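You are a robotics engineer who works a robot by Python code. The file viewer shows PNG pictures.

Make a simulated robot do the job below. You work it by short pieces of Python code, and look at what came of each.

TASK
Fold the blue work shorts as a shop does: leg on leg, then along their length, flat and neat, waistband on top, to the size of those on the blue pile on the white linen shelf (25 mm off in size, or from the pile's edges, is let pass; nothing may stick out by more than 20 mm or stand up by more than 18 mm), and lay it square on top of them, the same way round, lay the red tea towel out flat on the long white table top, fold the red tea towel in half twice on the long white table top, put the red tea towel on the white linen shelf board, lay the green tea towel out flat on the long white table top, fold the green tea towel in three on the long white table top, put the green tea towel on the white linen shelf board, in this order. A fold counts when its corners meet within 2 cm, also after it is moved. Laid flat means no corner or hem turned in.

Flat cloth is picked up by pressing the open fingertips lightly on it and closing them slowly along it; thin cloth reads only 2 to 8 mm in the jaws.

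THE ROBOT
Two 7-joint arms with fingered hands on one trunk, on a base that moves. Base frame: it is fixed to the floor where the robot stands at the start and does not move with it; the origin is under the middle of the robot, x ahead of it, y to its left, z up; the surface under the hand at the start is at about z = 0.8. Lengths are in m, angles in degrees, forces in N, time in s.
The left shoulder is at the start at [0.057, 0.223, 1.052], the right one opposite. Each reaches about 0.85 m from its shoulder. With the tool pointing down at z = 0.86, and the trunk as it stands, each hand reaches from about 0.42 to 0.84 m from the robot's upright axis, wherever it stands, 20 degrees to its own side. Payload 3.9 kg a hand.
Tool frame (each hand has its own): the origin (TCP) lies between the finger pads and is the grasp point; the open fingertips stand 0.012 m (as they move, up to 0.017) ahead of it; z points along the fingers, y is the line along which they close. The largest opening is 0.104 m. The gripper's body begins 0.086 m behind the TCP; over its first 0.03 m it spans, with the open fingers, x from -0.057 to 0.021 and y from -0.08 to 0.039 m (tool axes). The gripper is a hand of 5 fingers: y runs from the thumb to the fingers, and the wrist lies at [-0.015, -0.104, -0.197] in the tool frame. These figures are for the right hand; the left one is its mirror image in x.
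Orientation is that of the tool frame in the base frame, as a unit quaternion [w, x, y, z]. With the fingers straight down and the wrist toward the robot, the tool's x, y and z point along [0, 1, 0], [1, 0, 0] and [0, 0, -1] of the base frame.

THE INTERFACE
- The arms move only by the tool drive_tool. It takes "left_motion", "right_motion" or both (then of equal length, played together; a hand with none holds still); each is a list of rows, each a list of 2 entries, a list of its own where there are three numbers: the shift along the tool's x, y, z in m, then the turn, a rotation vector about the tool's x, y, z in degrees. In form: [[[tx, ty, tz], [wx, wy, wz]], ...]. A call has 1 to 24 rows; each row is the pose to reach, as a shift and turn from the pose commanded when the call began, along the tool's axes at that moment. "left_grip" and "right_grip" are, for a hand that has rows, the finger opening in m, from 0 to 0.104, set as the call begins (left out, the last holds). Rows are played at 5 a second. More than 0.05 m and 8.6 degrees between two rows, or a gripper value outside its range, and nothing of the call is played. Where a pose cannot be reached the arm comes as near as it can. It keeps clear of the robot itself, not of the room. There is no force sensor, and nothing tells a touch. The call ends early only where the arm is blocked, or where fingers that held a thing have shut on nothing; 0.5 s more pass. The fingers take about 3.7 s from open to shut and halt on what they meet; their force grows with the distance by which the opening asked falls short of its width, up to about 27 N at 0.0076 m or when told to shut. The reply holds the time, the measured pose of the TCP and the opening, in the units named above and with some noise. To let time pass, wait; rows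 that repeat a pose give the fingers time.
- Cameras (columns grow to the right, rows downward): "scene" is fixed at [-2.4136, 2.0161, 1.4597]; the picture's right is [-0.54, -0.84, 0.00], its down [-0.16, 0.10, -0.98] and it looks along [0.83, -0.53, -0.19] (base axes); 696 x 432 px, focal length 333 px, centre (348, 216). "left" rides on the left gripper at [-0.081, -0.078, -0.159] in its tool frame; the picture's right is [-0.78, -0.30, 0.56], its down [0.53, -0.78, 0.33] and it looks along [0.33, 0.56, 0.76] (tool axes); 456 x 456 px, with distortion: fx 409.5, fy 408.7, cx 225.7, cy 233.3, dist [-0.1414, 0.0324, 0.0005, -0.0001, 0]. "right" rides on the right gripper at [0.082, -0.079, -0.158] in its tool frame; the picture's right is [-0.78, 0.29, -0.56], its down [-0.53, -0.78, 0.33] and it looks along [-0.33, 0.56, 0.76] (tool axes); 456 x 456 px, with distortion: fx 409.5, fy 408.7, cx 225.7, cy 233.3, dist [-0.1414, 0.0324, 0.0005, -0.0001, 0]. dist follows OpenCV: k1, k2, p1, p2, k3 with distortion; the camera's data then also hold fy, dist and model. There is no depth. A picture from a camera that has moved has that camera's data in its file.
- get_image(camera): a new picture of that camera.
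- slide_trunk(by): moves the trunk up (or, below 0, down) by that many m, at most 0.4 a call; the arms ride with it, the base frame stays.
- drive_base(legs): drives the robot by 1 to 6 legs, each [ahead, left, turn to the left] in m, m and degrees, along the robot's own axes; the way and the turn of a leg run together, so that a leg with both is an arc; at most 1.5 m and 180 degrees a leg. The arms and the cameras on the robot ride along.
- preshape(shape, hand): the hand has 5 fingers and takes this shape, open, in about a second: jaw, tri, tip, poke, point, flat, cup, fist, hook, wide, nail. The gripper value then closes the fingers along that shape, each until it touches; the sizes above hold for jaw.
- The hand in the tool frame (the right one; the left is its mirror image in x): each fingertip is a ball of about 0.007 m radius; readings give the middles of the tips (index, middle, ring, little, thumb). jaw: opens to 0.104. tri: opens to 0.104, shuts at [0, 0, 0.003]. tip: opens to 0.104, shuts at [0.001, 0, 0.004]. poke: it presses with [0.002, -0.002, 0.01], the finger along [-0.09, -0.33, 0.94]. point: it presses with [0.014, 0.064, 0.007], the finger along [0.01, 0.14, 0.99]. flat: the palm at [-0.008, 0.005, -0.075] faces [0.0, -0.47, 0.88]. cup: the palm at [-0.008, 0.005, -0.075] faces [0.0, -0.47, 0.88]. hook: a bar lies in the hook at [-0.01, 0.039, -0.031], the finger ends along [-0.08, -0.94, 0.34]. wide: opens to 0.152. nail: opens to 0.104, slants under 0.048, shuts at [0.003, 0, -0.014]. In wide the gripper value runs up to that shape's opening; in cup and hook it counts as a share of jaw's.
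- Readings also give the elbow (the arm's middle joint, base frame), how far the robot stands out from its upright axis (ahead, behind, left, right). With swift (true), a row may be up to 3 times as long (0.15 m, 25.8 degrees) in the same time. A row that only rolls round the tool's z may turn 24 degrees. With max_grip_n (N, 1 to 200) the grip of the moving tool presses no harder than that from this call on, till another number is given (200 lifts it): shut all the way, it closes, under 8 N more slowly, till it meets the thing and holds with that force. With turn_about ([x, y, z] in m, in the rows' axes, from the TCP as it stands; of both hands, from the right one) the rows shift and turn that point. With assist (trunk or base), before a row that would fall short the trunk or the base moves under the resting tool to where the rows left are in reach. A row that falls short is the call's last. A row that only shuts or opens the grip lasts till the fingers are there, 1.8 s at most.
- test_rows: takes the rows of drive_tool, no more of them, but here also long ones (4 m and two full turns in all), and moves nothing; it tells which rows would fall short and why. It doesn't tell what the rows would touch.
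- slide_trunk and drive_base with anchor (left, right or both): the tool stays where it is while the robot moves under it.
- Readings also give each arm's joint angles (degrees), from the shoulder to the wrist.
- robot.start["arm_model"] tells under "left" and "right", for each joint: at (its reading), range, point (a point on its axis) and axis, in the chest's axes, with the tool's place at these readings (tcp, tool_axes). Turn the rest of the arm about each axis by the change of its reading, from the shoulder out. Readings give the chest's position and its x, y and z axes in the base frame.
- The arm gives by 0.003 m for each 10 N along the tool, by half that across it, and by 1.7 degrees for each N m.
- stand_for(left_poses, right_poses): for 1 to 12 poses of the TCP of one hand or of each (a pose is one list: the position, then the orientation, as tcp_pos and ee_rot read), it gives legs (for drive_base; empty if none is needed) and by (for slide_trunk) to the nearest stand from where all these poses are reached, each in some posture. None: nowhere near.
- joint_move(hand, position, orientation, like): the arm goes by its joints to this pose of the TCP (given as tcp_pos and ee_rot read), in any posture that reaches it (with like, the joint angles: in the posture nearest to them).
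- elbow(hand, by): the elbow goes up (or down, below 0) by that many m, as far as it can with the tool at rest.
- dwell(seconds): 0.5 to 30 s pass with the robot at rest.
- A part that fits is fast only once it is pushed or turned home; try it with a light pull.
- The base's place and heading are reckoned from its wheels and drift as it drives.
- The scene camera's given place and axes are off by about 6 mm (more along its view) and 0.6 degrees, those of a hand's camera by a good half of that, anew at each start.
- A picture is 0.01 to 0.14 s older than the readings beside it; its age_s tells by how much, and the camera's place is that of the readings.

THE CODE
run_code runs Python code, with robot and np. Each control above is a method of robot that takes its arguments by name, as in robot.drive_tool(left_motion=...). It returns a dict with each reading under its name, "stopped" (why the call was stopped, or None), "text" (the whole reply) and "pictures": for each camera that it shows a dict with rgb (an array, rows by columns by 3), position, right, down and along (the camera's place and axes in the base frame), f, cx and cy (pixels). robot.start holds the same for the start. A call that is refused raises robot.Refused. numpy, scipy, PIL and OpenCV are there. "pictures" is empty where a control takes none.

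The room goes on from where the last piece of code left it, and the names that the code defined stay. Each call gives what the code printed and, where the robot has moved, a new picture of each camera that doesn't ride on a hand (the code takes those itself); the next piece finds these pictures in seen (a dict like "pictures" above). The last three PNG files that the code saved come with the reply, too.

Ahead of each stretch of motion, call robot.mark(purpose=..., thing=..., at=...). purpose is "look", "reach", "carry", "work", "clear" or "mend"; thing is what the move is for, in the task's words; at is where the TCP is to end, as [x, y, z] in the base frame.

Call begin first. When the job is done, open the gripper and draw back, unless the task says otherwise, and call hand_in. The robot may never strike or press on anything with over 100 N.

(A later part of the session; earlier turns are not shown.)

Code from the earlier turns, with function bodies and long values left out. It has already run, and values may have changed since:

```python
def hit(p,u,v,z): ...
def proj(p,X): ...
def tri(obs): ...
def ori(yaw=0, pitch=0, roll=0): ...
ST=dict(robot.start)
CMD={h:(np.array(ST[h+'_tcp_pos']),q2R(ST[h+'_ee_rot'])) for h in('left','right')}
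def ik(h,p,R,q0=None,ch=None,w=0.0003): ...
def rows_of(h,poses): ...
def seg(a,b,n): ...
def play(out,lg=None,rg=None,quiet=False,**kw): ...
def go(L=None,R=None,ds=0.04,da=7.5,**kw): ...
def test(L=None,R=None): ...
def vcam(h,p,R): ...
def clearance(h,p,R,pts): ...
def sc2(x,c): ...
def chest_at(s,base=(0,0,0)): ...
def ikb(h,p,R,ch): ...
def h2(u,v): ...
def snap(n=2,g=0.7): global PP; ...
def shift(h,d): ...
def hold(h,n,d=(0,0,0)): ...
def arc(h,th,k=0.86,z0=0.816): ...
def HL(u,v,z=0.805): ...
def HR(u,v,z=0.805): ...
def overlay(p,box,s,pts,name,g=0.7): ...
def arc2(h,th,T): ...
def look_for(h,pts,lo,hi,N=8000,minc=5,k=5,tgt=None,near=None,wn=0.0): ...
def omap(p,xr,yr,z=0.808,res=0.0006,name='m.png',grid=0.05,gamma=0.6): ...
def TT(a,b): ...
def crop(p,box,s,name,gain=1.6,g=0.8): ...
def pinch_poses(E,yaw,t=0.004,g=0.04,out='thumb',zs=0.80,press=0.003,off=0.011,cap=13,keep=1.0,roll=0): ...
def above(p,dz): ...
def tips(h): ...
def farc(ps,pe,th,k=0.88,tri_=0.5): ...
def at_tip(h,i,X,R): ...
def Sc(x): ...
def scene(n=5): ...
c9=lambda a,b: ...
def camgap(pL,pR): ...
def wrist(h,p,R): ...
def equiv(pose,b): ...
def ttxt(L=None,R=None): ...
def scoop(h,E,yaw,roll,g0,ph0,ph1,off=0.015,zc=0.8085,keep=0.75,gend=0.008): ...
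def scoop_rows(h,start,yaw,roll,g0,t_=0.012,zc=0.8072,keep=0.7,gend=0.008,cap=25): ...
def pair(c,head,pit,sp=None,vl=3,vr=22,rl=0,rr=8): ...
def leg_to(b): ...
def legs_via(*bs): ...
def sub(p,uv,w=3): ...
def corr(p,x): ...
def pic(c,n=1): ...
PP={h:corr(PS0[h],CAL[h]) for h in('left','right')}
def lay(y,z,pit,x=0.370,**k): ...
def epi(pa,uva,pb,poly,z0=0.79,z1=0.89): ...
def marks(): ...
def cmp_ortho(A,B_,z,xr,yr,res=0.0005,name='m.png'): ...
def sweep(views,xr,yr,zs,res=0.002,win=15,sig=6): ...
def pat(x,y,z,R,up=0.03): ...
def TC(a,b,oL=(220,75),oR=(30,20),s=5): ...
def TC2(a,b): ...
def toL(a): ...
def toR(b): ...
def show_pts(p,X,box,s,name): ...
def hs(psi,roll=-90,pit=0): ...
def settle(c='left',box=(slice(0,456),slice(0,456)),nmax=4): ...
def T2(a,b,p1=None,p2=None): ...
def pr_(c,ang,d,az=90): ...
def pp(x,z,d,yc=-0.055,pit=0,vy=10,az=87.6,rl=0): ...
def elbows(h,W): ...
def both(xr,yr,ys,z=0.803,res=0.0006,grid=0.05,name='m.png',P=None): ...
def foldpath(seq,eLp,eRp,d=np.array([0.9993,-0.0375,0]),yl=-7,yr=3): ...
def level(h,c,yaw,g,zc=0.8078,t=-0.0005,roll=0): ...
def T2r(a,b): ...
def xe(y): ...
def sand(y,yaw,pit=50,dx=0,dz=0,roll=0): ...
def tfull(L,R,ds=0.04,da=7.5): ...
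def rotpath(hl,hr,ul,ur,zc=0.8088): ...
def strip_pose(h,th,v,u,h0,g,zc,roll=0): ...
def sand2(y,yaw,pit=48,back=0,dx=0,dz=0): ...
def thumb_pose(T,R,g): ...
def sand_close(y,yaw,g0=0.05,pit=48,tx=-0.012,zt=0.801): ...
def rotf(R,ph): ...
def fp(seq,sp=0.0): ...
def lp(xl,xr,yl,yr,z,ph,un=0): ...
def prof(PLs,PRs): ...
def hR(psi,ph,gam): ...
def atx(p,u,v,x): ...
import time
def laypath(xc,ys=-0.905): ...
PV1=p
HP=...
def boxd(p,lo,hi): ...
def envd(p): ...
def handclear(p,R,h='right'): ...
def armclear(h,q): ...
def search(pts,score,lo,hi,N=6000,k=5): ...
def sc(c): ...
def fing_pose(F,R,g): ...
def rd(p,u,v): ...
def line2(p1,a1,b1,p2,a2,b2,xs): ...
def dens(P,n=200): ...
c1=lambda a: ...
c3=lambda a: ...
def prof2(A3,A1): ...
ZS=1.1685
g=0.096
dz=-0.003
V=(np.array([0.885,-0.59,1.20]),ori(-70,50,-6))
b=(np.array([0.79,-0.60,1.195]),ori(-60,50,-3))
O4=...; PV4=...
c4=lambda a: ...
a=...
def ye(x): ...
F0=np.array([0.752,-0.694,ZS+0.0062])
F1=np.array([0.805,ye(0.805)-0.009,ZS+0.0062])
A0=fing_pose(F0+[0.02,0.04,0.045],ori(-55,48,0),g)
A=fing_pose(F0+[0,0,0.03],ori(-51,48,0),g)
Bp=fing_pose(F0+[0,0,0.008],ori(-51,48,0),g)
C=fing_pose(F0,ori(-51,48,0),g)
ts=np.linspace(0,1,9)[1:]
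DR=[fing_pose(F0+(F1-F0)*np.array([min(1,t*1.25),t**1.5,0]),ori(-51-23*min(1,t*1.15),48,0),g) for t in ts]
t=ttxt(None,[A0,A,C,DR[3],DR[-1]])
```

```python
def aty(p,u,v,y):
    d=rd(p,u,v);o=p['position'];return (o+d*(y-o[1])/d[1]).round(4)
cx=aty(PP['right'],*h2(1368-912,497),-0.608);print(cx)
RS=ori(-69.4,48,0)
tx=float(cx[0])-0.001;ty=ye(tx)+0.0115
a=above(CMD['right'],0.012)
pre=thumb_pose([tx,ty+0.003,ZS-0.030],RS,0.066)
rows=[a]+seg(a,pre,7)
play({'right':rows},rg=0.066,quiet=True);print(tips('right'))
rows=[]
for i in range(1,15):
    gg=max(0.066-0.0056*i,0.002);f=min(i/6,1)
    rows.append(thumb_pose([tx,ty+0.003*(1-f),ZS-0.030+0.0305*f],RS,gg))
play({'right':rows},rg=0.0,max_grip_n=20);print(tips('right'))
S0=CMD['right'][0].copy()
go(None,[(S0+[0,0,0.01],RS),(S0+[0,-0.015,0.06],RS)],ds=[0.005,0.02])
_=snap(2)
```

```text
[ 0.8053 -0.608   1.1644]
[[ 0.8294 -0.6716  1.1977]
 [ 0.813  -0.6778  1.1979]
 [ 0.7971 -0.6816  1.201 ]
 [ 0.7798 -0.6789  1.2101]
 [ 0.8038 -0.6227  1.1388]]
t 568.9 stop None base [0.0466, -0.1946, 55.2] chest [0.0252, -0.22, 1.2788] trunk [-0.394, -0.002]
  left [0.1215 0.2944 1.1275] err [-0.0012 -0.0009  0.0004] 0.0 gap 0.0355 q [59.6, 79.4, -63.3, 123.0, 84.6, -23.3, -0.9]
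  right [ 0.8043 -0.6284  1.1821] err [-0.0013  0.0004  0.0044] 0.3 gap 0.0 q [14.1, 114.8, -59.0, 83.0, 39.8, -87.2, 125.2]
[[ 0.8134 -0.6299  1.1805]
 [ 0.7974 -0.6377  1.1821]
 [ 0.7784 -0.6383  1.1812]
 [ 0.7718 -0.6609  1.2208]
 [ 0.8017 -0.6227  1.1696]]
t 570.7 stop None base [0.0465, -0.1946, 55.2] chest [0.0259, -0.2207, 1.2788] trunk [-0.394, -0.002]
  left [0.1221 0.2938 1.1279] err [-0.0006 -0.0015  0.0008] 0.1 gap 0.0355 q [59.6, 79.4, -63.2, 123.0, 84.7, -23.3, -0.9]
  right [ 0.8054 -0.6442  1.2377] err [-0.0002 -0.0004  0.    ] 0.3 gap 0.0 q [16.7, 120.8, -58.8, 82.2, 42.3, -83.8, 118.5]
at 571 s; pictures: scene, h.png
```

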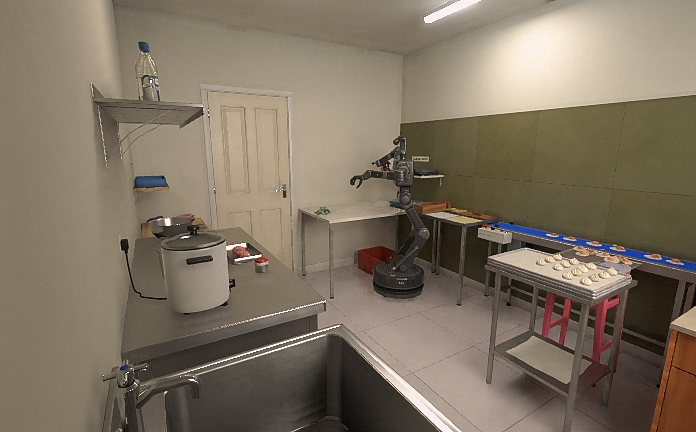

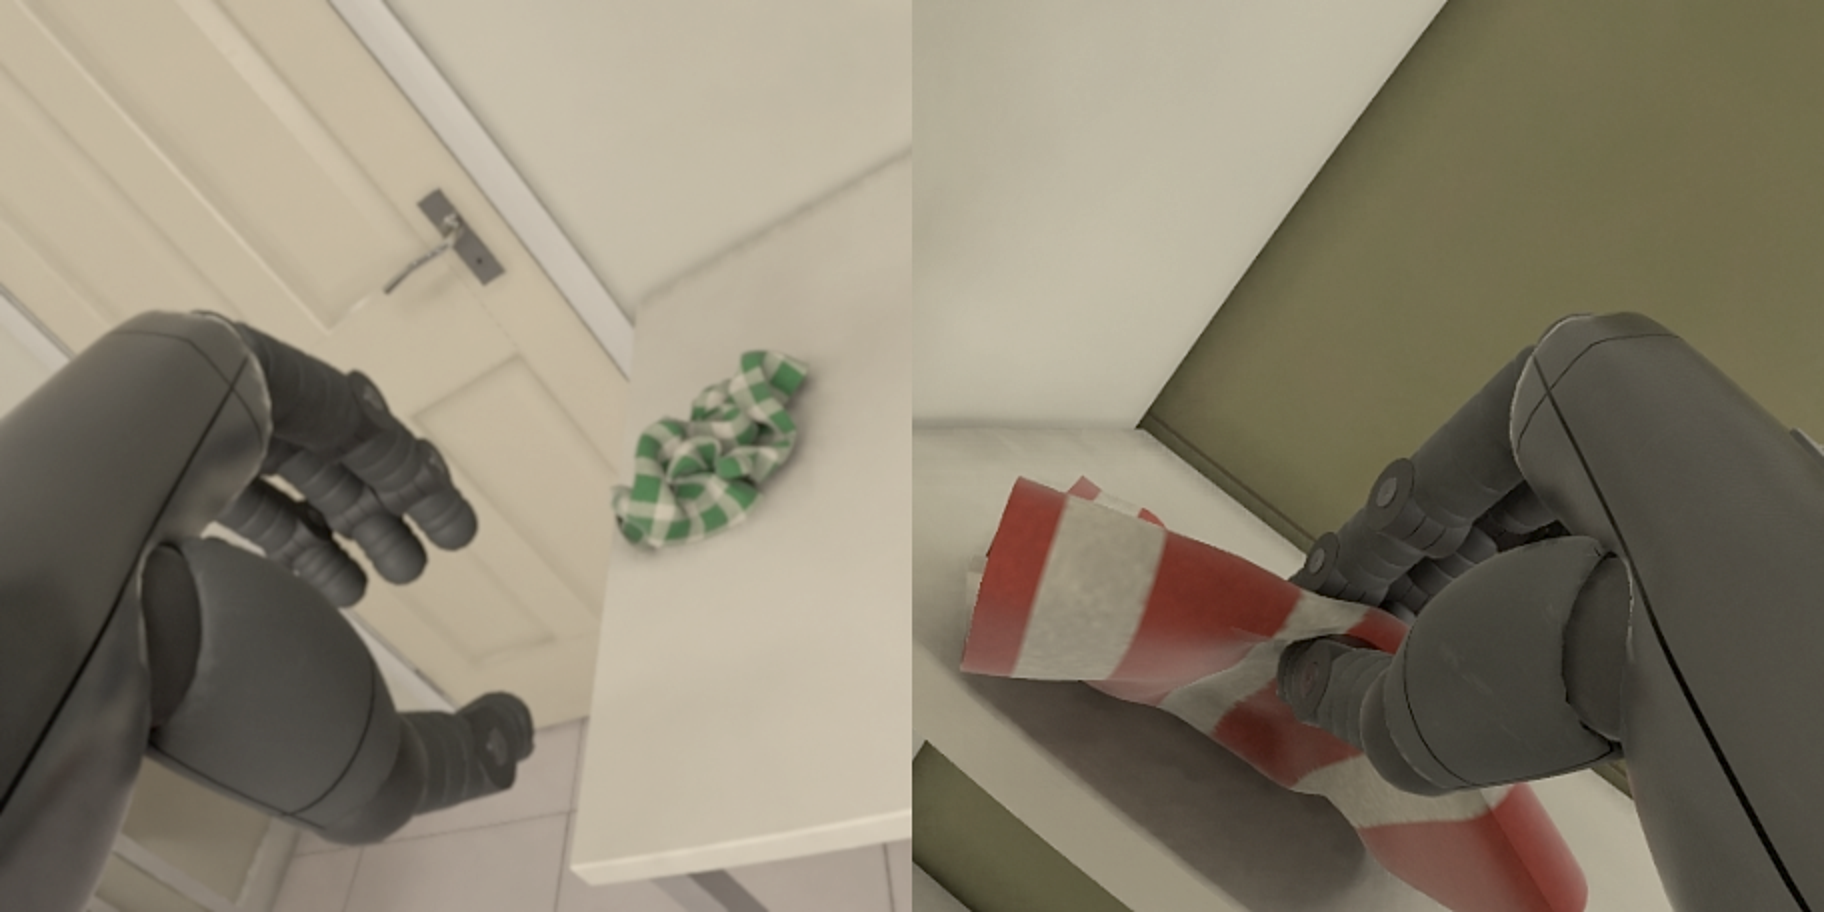

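```python
WR=[(np.array([0.80,-0.665,1.33]),hR(-92.4,10,23)),(np.array([0.785,-0.655,1.40]),hR(-92.4,18,23)),(np.array([0.73,-0.565,1.395]),hR(-92.4,28,23)),(np.array([0.695,-0.555,1.30]),hR(-92.4,36,23))]
t=tfull(None,WR);print(t)
q=None
for w in WR:
    q,e,ea=ik('right',*w,q0=q);print(q,e,round(armclear('right',q),3),round(handclear(*w),3))
if t.startswith('every'):
    go(None,WR,ds=0.022,da=5);print(ST['right_elbow'])
    time.sleep(1.5)
    _=snap(2)
```

```text
every row is in reach
[ 25. 128. -53.  75.  52. -78. 101.] 0.0 0.189 0.11
[ 25. 132. -44.  68.  61. -81.  89.] 0.0 0.202 0.154
[ 29. 139. -37.  86.  71. -93.  98.] 0.0 0.211 0.205
[ 41. 139. -49. 103.  73. -90. 112.] 0.0 0.177 0.116
t 575.2 stop None base [0.0465, -0.1946, 55.2] chest [0.0254, -0.2212, 1.279] trunk [-0.394, -0.002]
  left [0.1218 0.2936 1.128 ] err [-0.0009 -0.0017  0.0009] 0.1 gap 0.0355 q [59.6, 79.4, -63.3, 122.9, 84.7, -23.3, -0.9]
  right [ 0.6942 -0.555   1.3002] err [-0.0008  0.      0.0002] 0.2 gap 0.0 q [46.5, 136.0, -48.3, 102.5, 68.4, -95.5, 109.8]
[0.34, -0.576, 1.444]
at 578 s; pictures: scene, h.png
```

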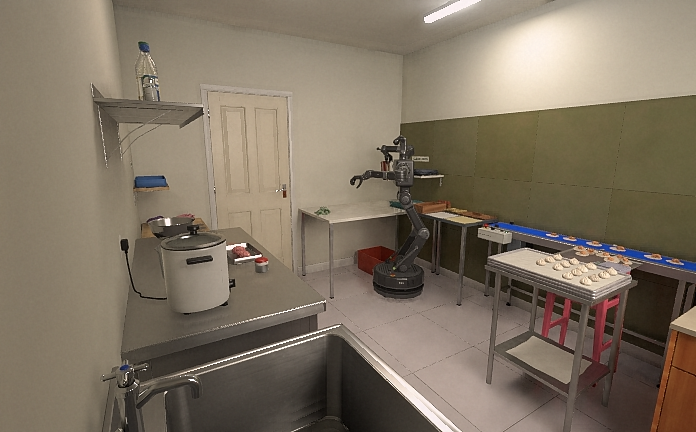

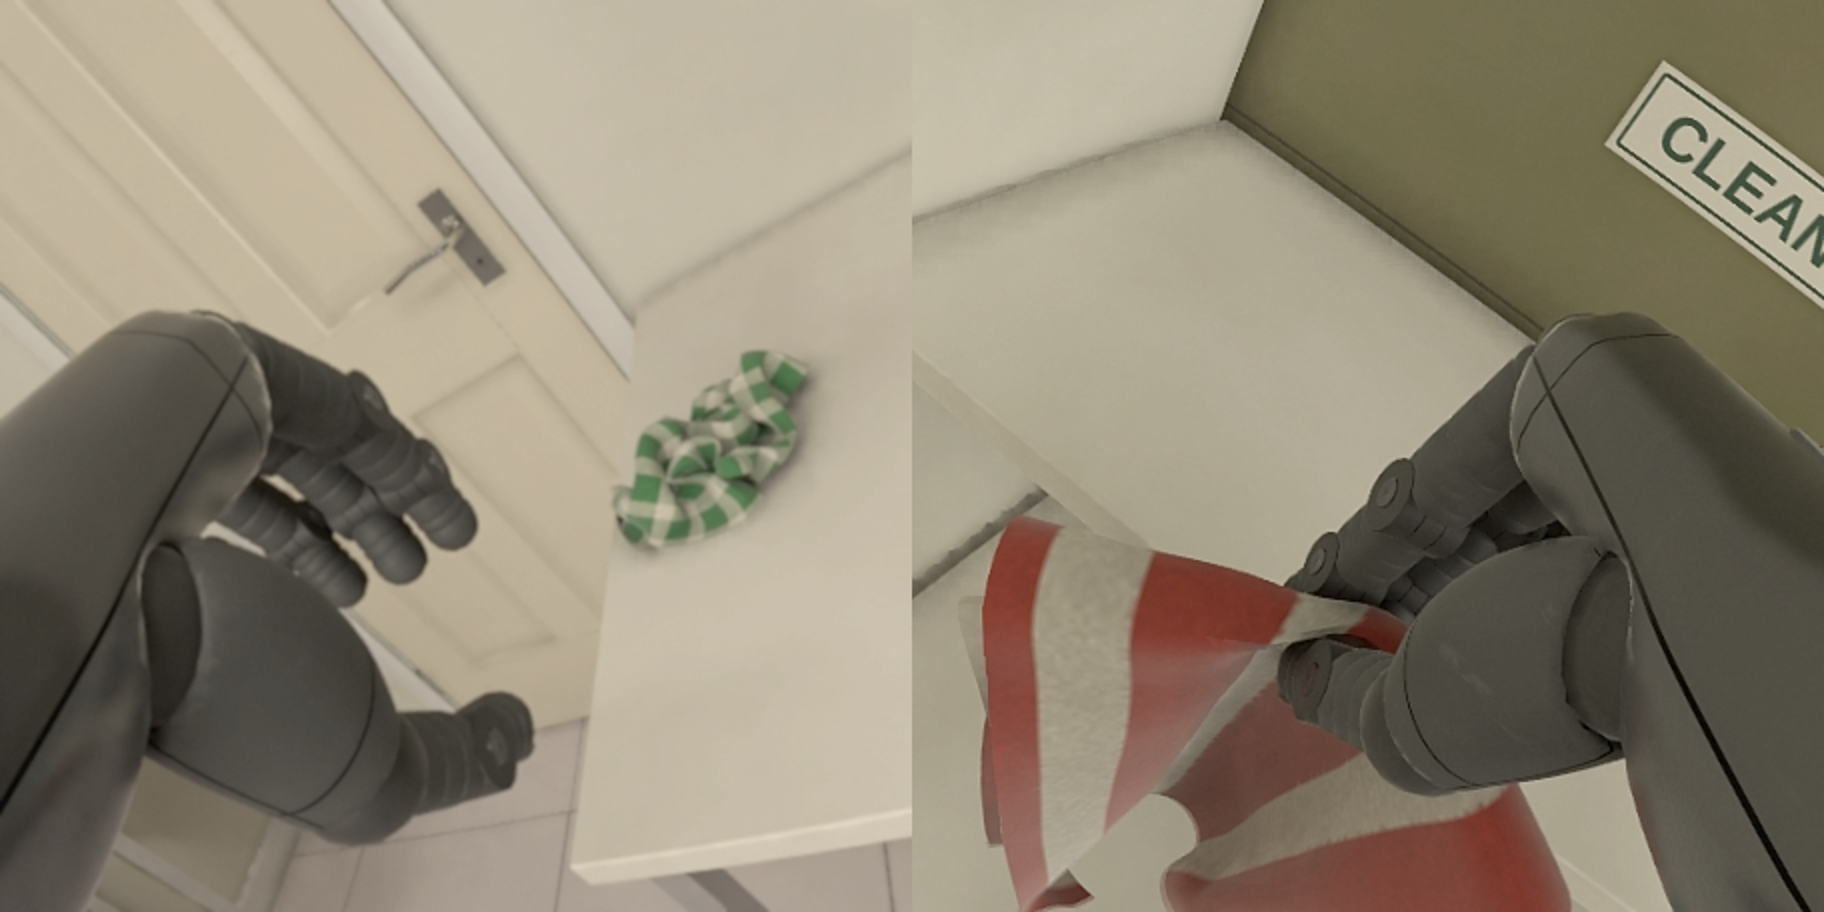

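```python
def envd(p):
    return min(boxd(p,(0.17,-1.1,1.14),(1.0,ye(p[0]),ZS)),boxd(p,(0.21,-1.0,1.16),(0.565,-0.635,1.235)),0.975+0.04*(p[1]+0.8)-p[0],p[1]+0.965+0.04*(p[0]-0.6))
WR=[(np.array([0.695,-0.625,1.258]),hR(-92.4,42,23)),(np.array([0.692,-0.71,1.24]),hR(-92.4,50,23)),(np.array([0.688,-0.79,1.218]),hR(-92.4,56,23)),(np.array([0.685,-0.85,1.199]),hR(-92.4,58,23))]
t=tfull(None,WR);print(t)
q=None
for w in WR:
    q,e,ea=ik('right',*w,q0=q);print(q,e,round(armclear('right',q),3),round(handclear(*w),3))
if t.startswith('every'):
    go(None,WR[:3],ds=0.018,da=4);print(ST['right_elbow'])
    _=snap(2)
```

```text
every row is in reach
[ 57. 138. -62.  98.  68. -84. 104.] 0.0 0.122 0.071
[ 66. 139. -69.  83.  72. -76.  89.] 0.0 0.091 0.049
[ 73. 136. -72.  63.  77. -71.  71.] 0.0 0.06 0.023
[ 76. 129. -72.  41.  80. -68.  55.] 0.0 0.042 0.003
t 582.0 stop None base [0.0466, -0.1946, 55.2] chest [0.0253, -0.2221, 1.279] trunk [-0.394, -0.002]
  left [0.1222 0.2934 1.1279] err [-0.0005 -0.0019  0.0008] 0.1 gap 0.0355 q [59.6, 79.2, -63.3, 122.7, 84.8, -23.3, -1.1]
  right [ 0.6875 -0.7905  1.2177] err [-0.0005 -0.0005 -0.0003] 0.3 gap 0.0 q [72.1, 135.8, -72.3, 62.6, 77.6, -71.1, 70.7]
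[0.311, -0.623, 1.354]
at 582 s; pictures: scene, h.png
```

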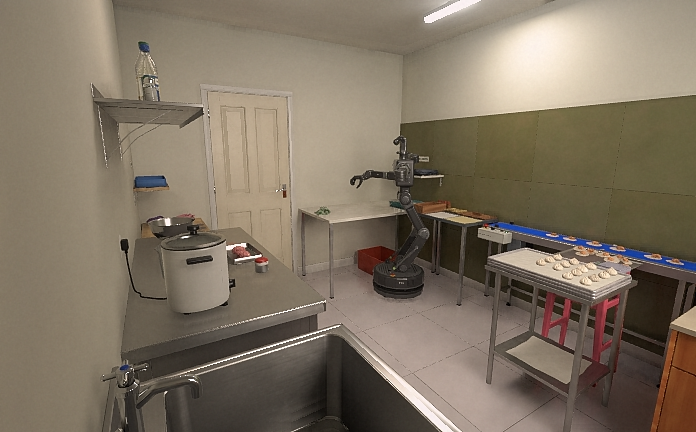

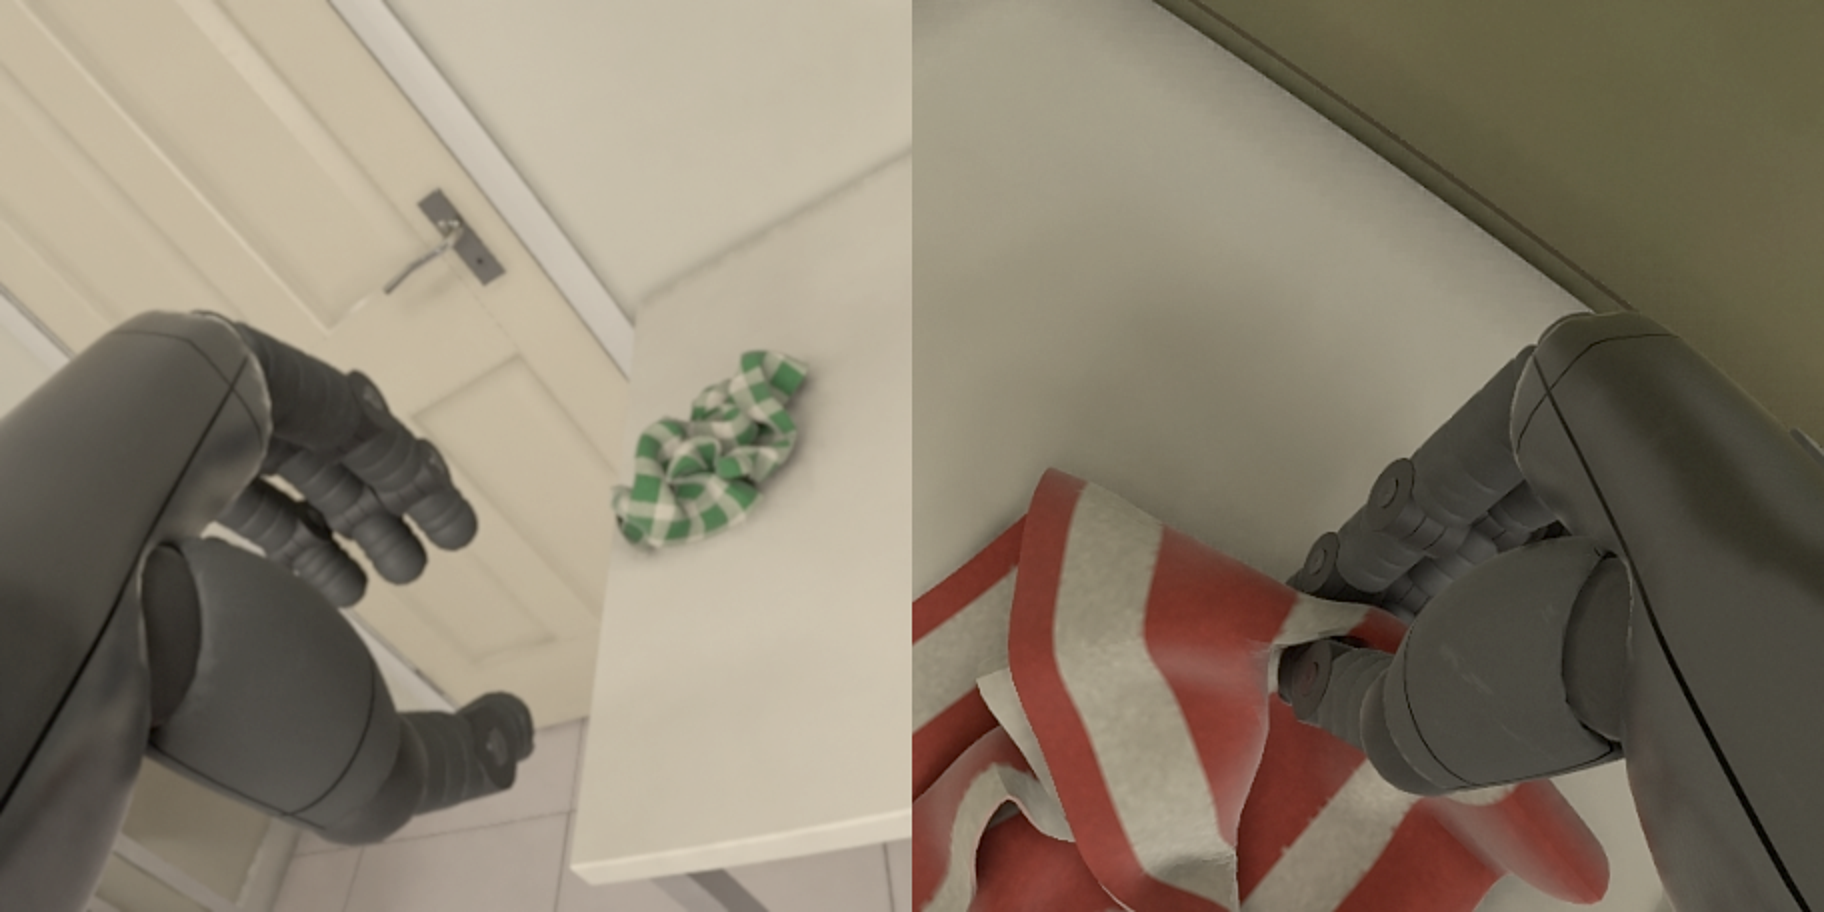

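```python
w=(np.array([0.69,-0.848,1.201]),hR(-92.4,56,23))
for c,r_ in HP:
    p_=w[0]+w[1]@np.array(c);print(c,p_.round(3),round(envd(p_)-r_,3))
omap(PP['right'],(0.55,0.9),(-0.95,-0.58),z=1.18,res=0.0005,grid=0.02)
```

```text
(0, 0, 0.003) [ 0.691 -0.848  1.198] 0.018
(0, 0.025, 0.003) [ 0.696 -0.872  1.196] 0.015
(0, -0.025, 0.003) [ 0.685 -0.823  1.201] 0.02
(-0.03, 0.025, 0) [ 0.668 -0.878  1.189] 0.006
(-0.045, 0.025, -0.015) [ 0.649 -0.883  1.198] 0.016
(-0.015, 0.05, -0.05) [ 0.672 -0.907  1.238] 0.031
(-0.04, 0.04, -0.06) [ 0.644 -0.904  1.241] 0.038
(0.005, -0.045, -0.06) [ 0.667 -0.813  1.263] 0.07
(-0.015, 0, -0.1) [ 0.646 -0.867  1.29 ] 0.053
(-0.015, -0.05, -0.14) [ 0.623 -0.825  1.333] 0.064
(0.082, -0.079, -0.165) [ 0.7   -0.783  1.39 ] 0.151
(-0.015, -0.104, -0.197) [ 0.595 -0.781  1.391] 0.104
at 582 s; pictures: m.png
```

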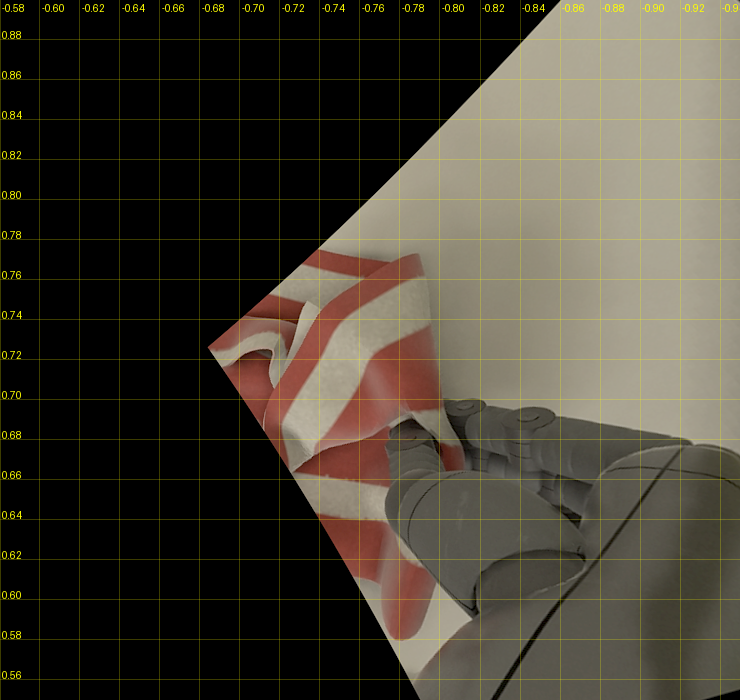

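```python
a=(np.array([0.692,-0.80,1.203]),hR(-92.4,56,23))
go(None,[a],ds=0.008,quiet=True)
rows=[(a[0]+[0,0,0.0015*i],a[1]) for i in range(1,7)]
b=(a[0]+[0.003,-0.012,0.06],hR(-92.4,50,23));V=(np.array([0.70,-0.60,1.33]),ori(-80,2,8))
pts=np.array([[x,y,1.17] for x in (0.62,0.78) for y in (-0.61,-0.72,-0.82)])
best=max(((clearance('right',np.array([x,y,1.32]),ori(yw,pt,8),pts),x,y,yw,pt) for x in (0.6,0.63,0.66,0.69) for y in (-0.55,-0.58,-0.61,-0.64) for yw in (-60,-75,-90) for pt in (0,6,12)));print(best)
V=(np.array([best[1],best[2],1.32]),ori(best[3],best[4],8))
rows+=seg(rows[-1],b,3)+seg(b,V,7)
t=robot.test_rows(right_motion=rows_of('right',rows))['text'].split('\n')[0];print(t)
print([round(handclear(*w),3) for w in rows])
if t.startswith('every'):
    play({'right':rows},rg=0.034);print(ST['right_elbow'])
    _=snap(3);PV5=PP['right']
    omap(PP['right'],(0.52,0.88),(-0.92,-0.54),z=1.172,res=0.0004,grid=0.02)
```

```text
(np.float32(5.3938), 0.66, -0.55, -90, 6)
every row is in reach
[np.float64(0.01), np.float64(0.011), np.float64(0.013), np.float64(0.014), np.float64(0.016), np.float64(0.017), np.float64(0.035), np.float64(0.054), np.float64(0.071), np.float64(0.078), np.float64(0.077), np.float64(0.078), np.float64(0.08), np.float64(0.083), np.float64(0.09), np.float64(0.108)]
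t 587.5 stop None base [0.0465, -0.1946, 55.2] chest [0.0255, -0.2208, 1.2791] trunk [-0.394, -0.002]
  left [0.1216 0.2937 1.1279] err [-0.0011 -0.0016  0.0008] 0.1 gap 0.0355 q [59.5, 79.4, -63.3, 123.0, 84.6, -23.2, -0.9]
  right [ 0.6604 -0.5501  1.3197] err [ 0.0004 -0.0001 -0.0003] 0.1 gap 0.0345 q [39.9, 136.3, -41.6, 93.9, 81.7, -107.6, 113.0]
[0.349, -0.558, 1.464]
at 588 s; pictures: scene, h.png, m.png
```

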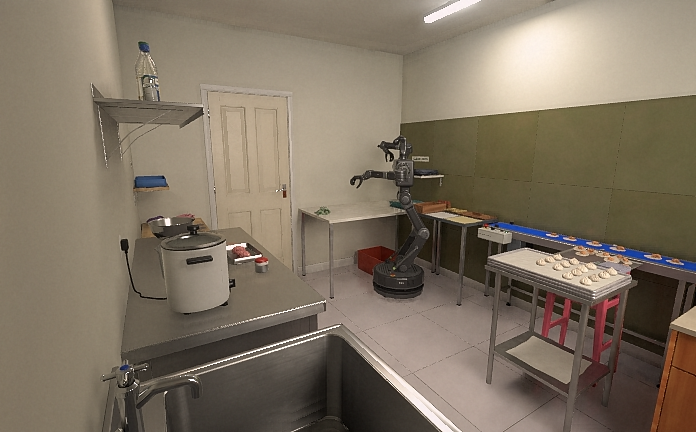

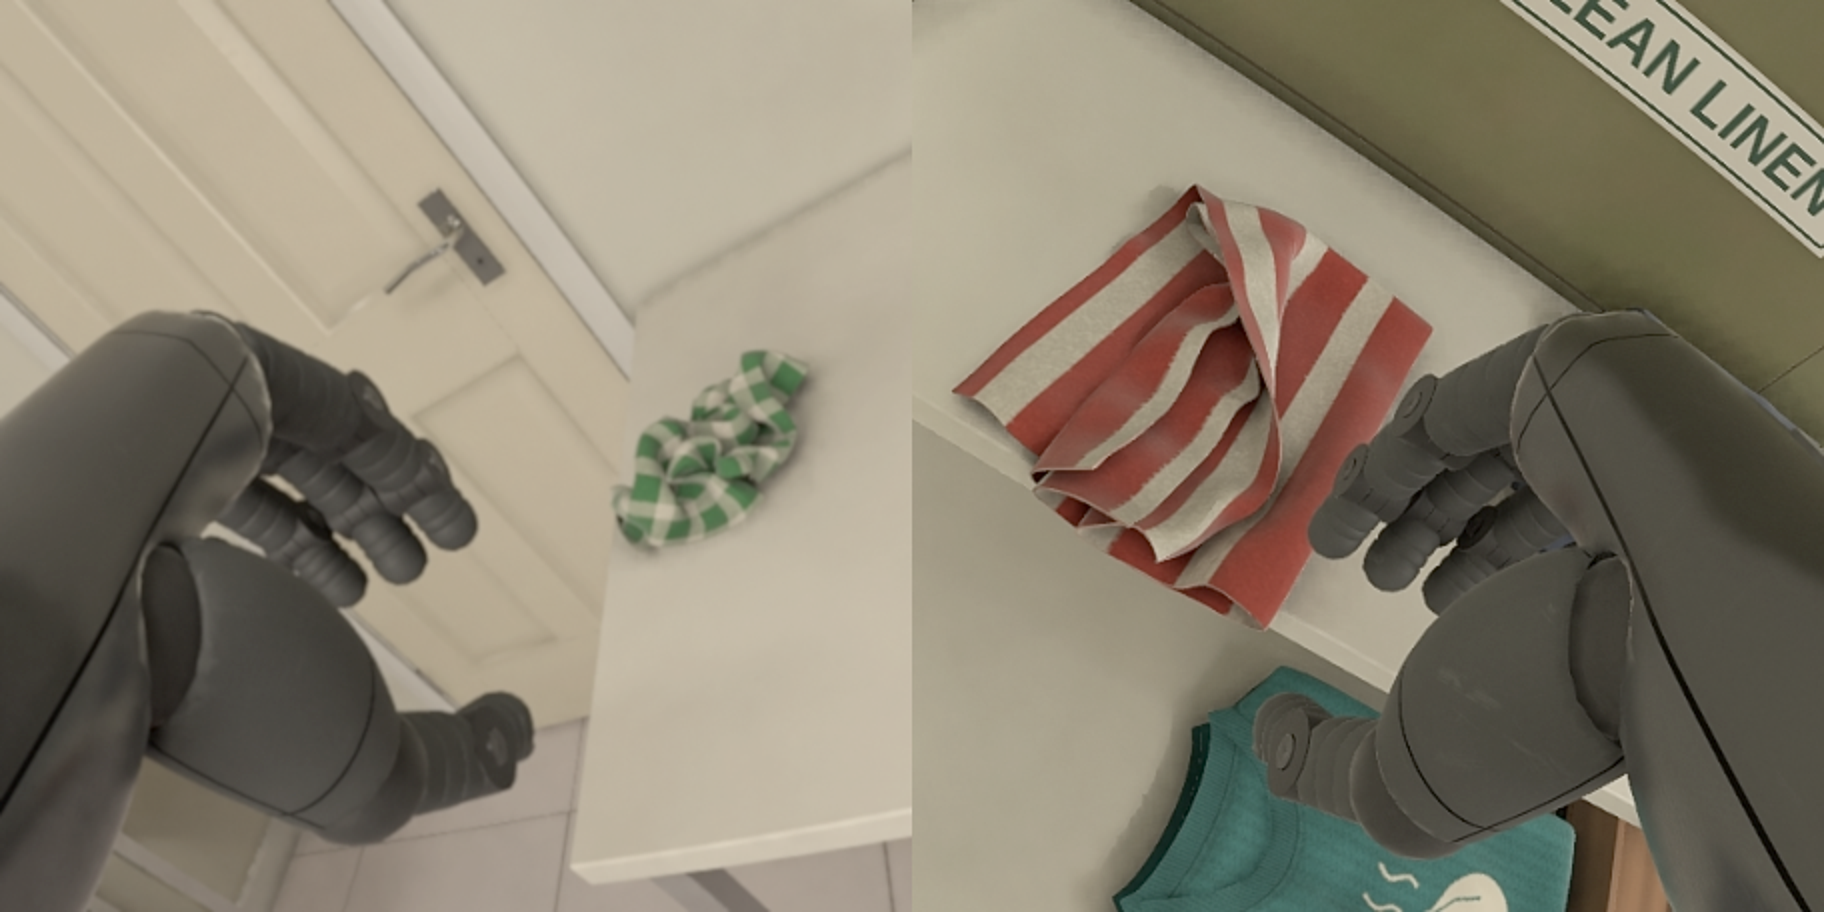

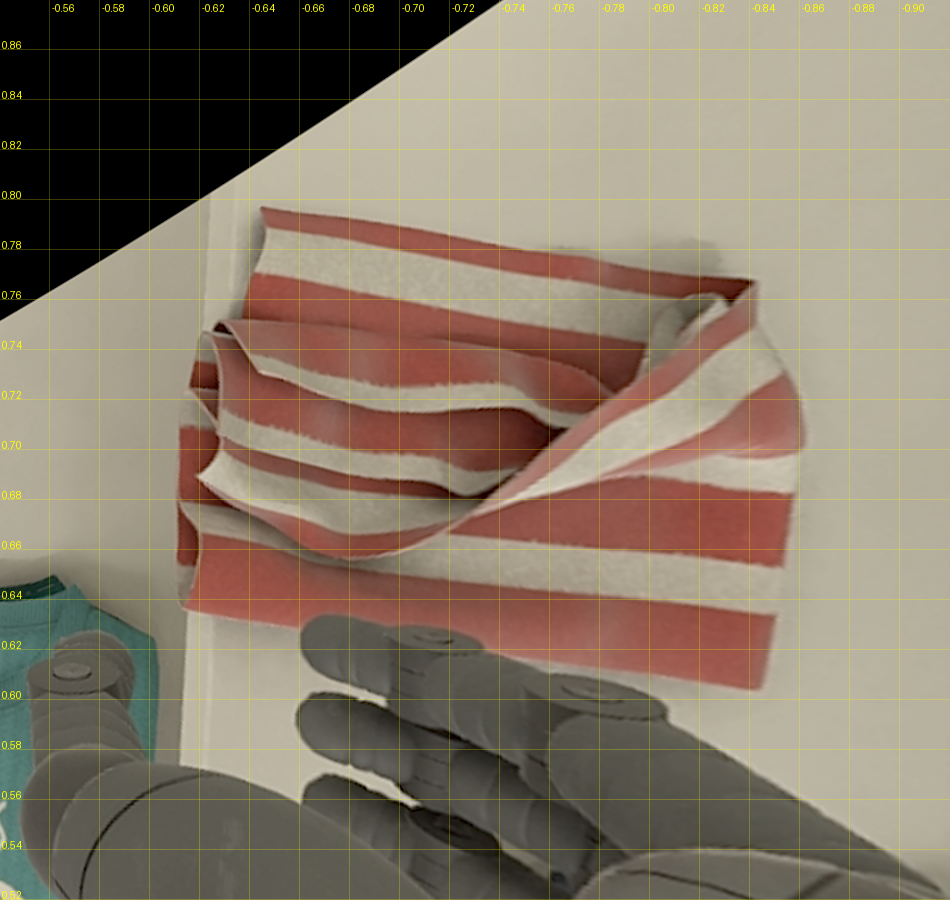

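```python
for uv,z in [((1592,838),1.17),((1590,785),1.225),((1660,890),1.17)]: print(hit(PV1,*h2(uv[0]-912,uv[1]),z).round(3))
print([hit(PV5,*h2(u-912,v),1.225).round(3) for u,v in [(1620,310),(1805,440),(1560,545)]])
Rw=ori(-88,48,0)
A=fing_pose([0.645,-0.60,ZS+0.06],Rw,0.096)
t=tfull(None,[A]);print(t)
q=ik('right',*A)[0];print(q,armclear('right',q))
if t.startswith('every'):
    play({'right':seg(CMD['right'],A,11)},rg=0.098);print(ST['right_elbow'])
    p=pic('right',8);PV6=p;print(p['position'])
    uv=proj(p,np.array([[0.715,-0.64,1.185]]))[0];u,v=int(uv[0]),int(uv[1]);O6=(u-130,v-110)
    crop(p,(u-130,v-110,u+130,v+110),6,'c.png',gain=1.5,g=0.7)
```

```text
[ 0.504 -0.731  1.17 ]
[ 0.569 -0.71   1.225]
[ 0.438 -0.733  1.17 ]
[array([ 0.505, -0.896,  1.225]), array([ 0.33 , -0.9  ,  1.225]), array([ 0.532, -0.691,  1.225])]
every row is in reach
[   6.  125.  -51.  110.   66. -113.  145.] 0.19548187907736364
t 590.2 stop None base [0.0466, -0.1946, 55.2] chest [0.0262, -0.22, 1.2794] trunk [-0.394, -0.002]
  left [0.1224 0.2944 1.1278] err [-0.0003 -0.0009  0.0007] 0.2 gap 0.0355 q [59.5, 79.4, -63.3, 123.0, 84.6, -23.2, -0.9]
  right [ 0.6472 -0.5595  1.1899] err [ 0.0006  0.001  -0.0001] 0.2 gap 0.0965 q [1.6, 128.0, -50.4, 110.0, 69.0, -108.7, 147.3]
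[0.456, -0.46, 1.47]
[ 0.71706101 -0.38791763  1.23895262]
at 590 s; pictures: scene, c.png
```

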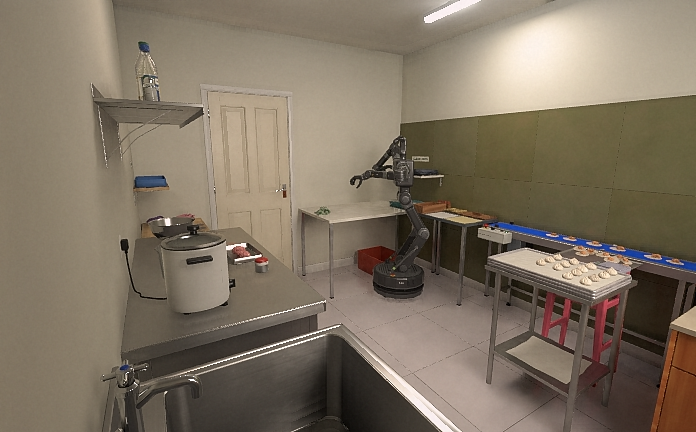

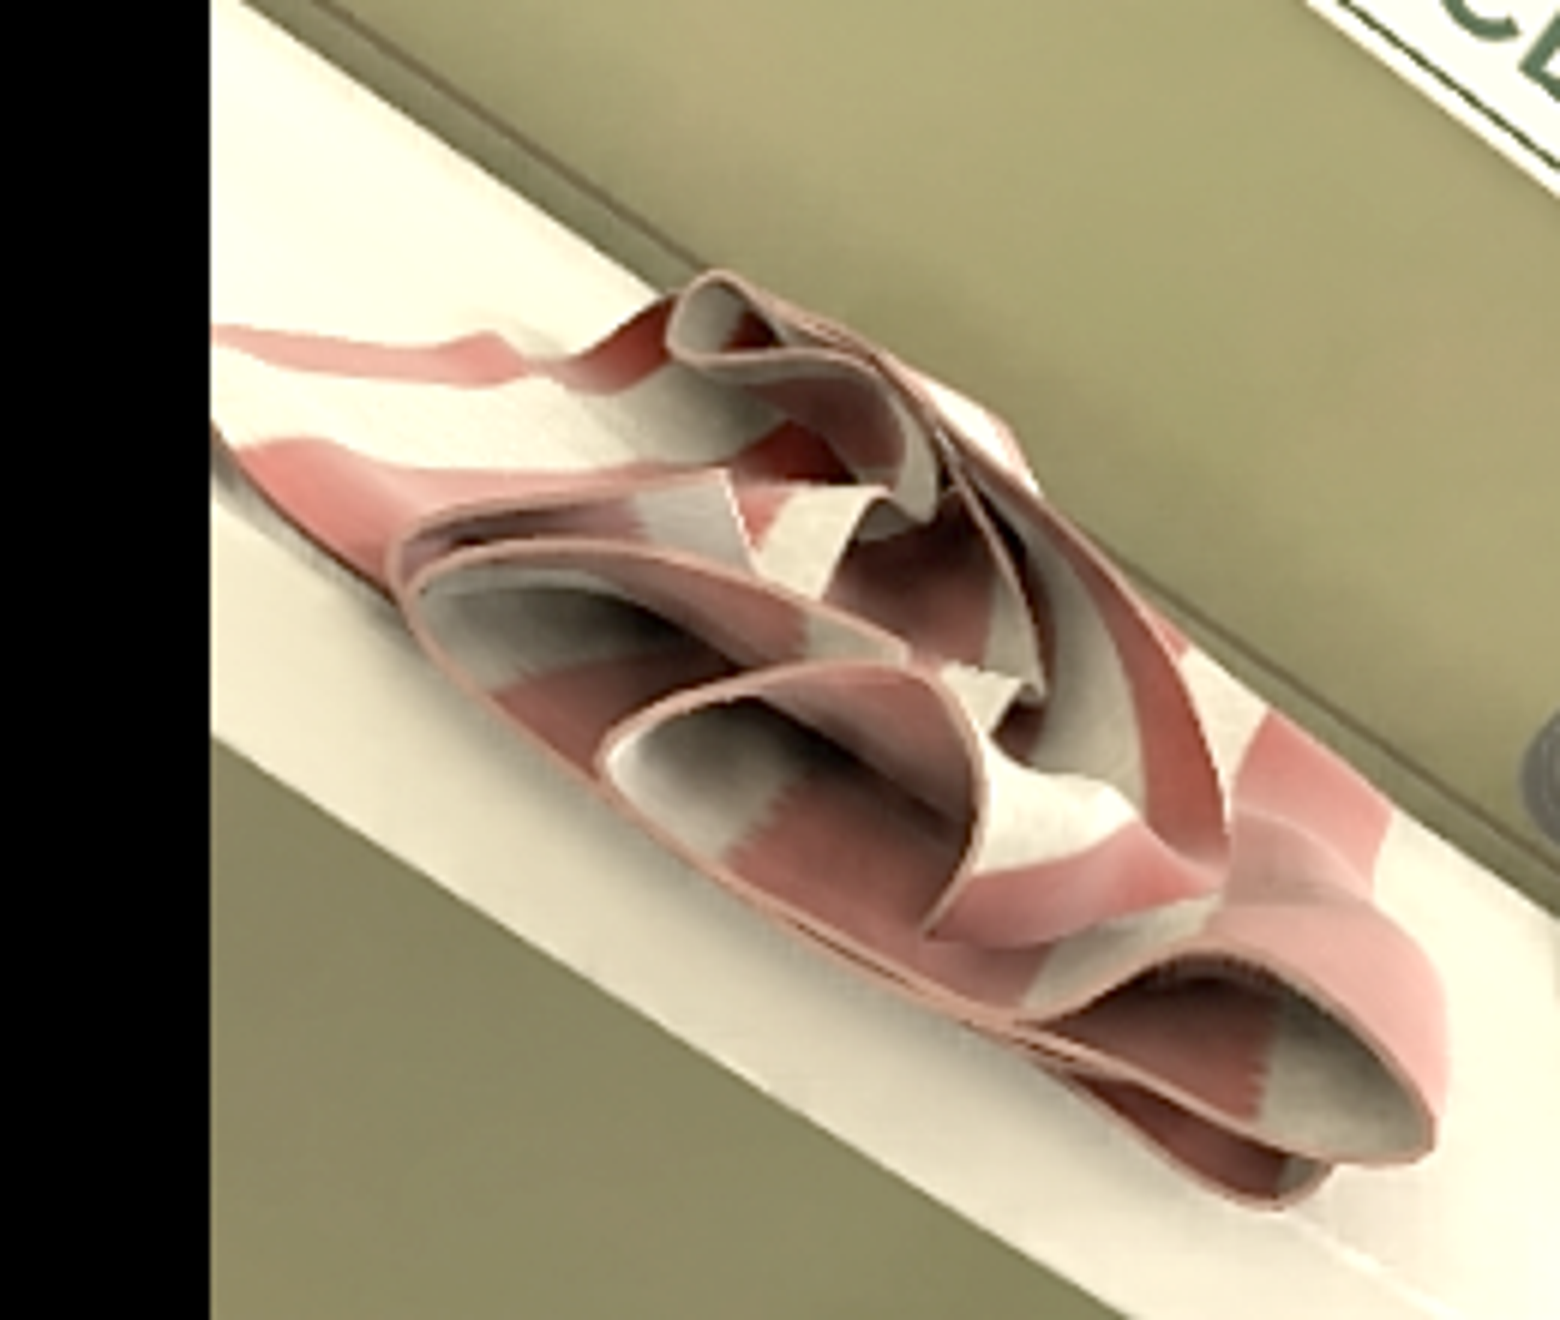

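```python
c6=lambda a:(O6[0]+a[0]/6-0.42,O6[1]+a[1]/6-0.42)
for nm,a,b in [('top corner',(925,935),(1158,562)),('2nd corner',(910,662),(1132,525)),('3rd corner',(722,468),(1090,470)),('tube',(1430,1155),(1266,628)),('top base',(600,770),(1080,525)),('2nd base',(408,600),(1034,488)),('valley',(1015,1020),(1175,587))]:
    X,e=tri([(PV6,*c6(a)),(PV5,*h2(b[0]-912,b[1]))]);print(nm,X.round(4),e)
cand=dens([(1158,562),(1215,535),(1258,510),(1276,485),(1281,440),(1268,390),(1240,310),(1215,235),(1197,187)])
for a in [(1030,945),(1130,922),(1215,890),(1228,800),(1180,660),(1080,540),(950,420),(800,310)]:
    b=min((tri([(PV6,*c6(a)),(PV5,*h2(b[0]-912,b[1]))]) for b in cand),key=lambda r:max(r[1]));print('hem',b[0].round(4),b[1])
```

```text
top corner [ 0.69   -0.6171  1.175 ] [0.0005, 0.0005]
2nd corner [ 0.7063 -0.6145  1.1968] [0.0, 0.0]
3rd corner [ 0.7303 -0.6252  1.2003] [0.0, 0.0]
tube [ 0.6399 -0.6068  1.1858] [0.0001, 0.0001]
top base [ 0.724  -0.6175  1.1717] [0.0001, 0.0001]
2nd base [ 0.7471 -0.6211  1.1744] [0.0001, 0.0001]
valley [ 0.6793 -0.6108  1.1745] [0.0005, 0.0005]
hem [ 0.6795 -0.631   1.1761] [0.0001, 0.0001]
hem [ 0.6704 -0.6427  1.1811] [0.0, 0.0]
hem [ 0.663  -0.6526  1.1872] [0.0001, 0.0001]
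hem [ 0.6709 -0.635   1.1992] [0.0, 0.0]
hem [ 0.675  -0.696   1.2009] [0.0, 0.0]
hem [ 0.6923 -0.7159  1.2041] [0.0, 0.0]
hem [ 0.7148 -0.7436  1.2047] [0.0001, 0.0001]
hem [ 0.7424 -0.7815  1.2019] [0.0001, 0.0001]
at 590 s; pictures: none, as the robot has not moved
```

```python
def pin_pose(T,yaw,g,dh):
    ph=np.degrees(np.arcsin((dh+0.001)/(g+0.015)));return thumb_pose(T,ori(yaw,ph,0),g)
T=np.array([0.647,-0.653,ZS+0.0092]);yw=-9
P0=pin_pose(T,yw,0.025,0.012)
W=[(CMD['right'][0]+[0.005,0.0,0.075],ori(-65,36,0)),above(P0,0.055),above(P0,0.012),P0]
gs=np.minimum(0.025+0.0056*np.arange(1,16),0.104)
SW=[pin_pose(T,yw,g_,0.012-0.003*min(1,i/8)) for i,g_ in enumerate(gs)]
q=None
for w in W+[SW[-1]]:
    q,e,ea=ik('right',*w,q0=q);print(q,e,round(armclear('right',q),3),[round(envd(w[0]+w[1]@np.array(c))-r_,3) for c,r_ in HP[5:]])
t=ttxt(None,W+[SW[-1]]);print(t[:200])
if t.startswith('every'):
    rows=seg(CMD['right'],W[0],5)+seg(W[0],W[1],9)
    play({'right':rows},rg=0.025,max_grip_n=27,quiet=True);print(ST['right_elbow'],ST['right_finger_gap'])
    _=snap(2)
```

```text
[ 30. 145. -58. 122.  57. -90. 123.] 0.0 0.21 [np.float64(0.109), np.float64(0.103), np.float64(0.138), np.float64(0.126), np.float64(0.164), np.float64(0.261), np.float64(0.225)]
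[105. 145. -64.  99.  70. -71.  10.] 0.0 -0.055 [np.float64(0.107), np.float64(0.111), np.float64(0.038), np.float64(0.076), np.float64(0.074), np.float64(0.124), np.float64(0.105)]
[119. 145. -68. 101.  62. -75.   6.] 0.0 -0.055 [np.float64(0.064), np.float64(0.075), np.float64(0.015), np.float64(0.043), np.float64(0.031), np.float64(0.089), np.float64(0.062)]
[123. 145. -69. 101.  60. -76.   4.] 0.0 -0.055 [np.float64(0.052), np.float64(0.063), np.float64(0.015), np.float64(0.036), np.float64(0.019), np.float64(0.08), np.float64(0.05)]
[114. 131. -68.  82.  62. -84.   3.] 0.0 -0.041 [np.float64(0.041), np.float64(0.055), np.float64(0.048), np.float64(0.072), np.float64(0.066), np.float64(0.107), np.float64(0.085)]
every row is in reach
STOPPED stopped in row 13 (right hand): the arm was blocked; the commanded pose is now the measured one
t 593.2 stop stopped in row 13 (right hand): the arm was blocked; the commanded pose is now the measured one base [0.0464, -0.1944, 55.1] chest [0.0223, -0.219, 1.2793] trunk [-0.395, -0.004]
  left [0.1207 0.2952 1.1289] err [-0.002  -0.0001  0.0018] 0.0 gap 0.0355 q [59.8, 79.1, -63.2, 122.9, 84.2, -23.6, -0.4]
  right [ 0.6591 -0.6251  1.2512] err [-0.0061  0.0308  0.009 ] 18.1 gap 0.0257 q [97.0, 146.1, -67.9, 113.5, 50.7, -74.0, 42.7]
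[0.246, -0.64, 1.255] 0.0257
at 594 s; pictures: scene, h.png
```

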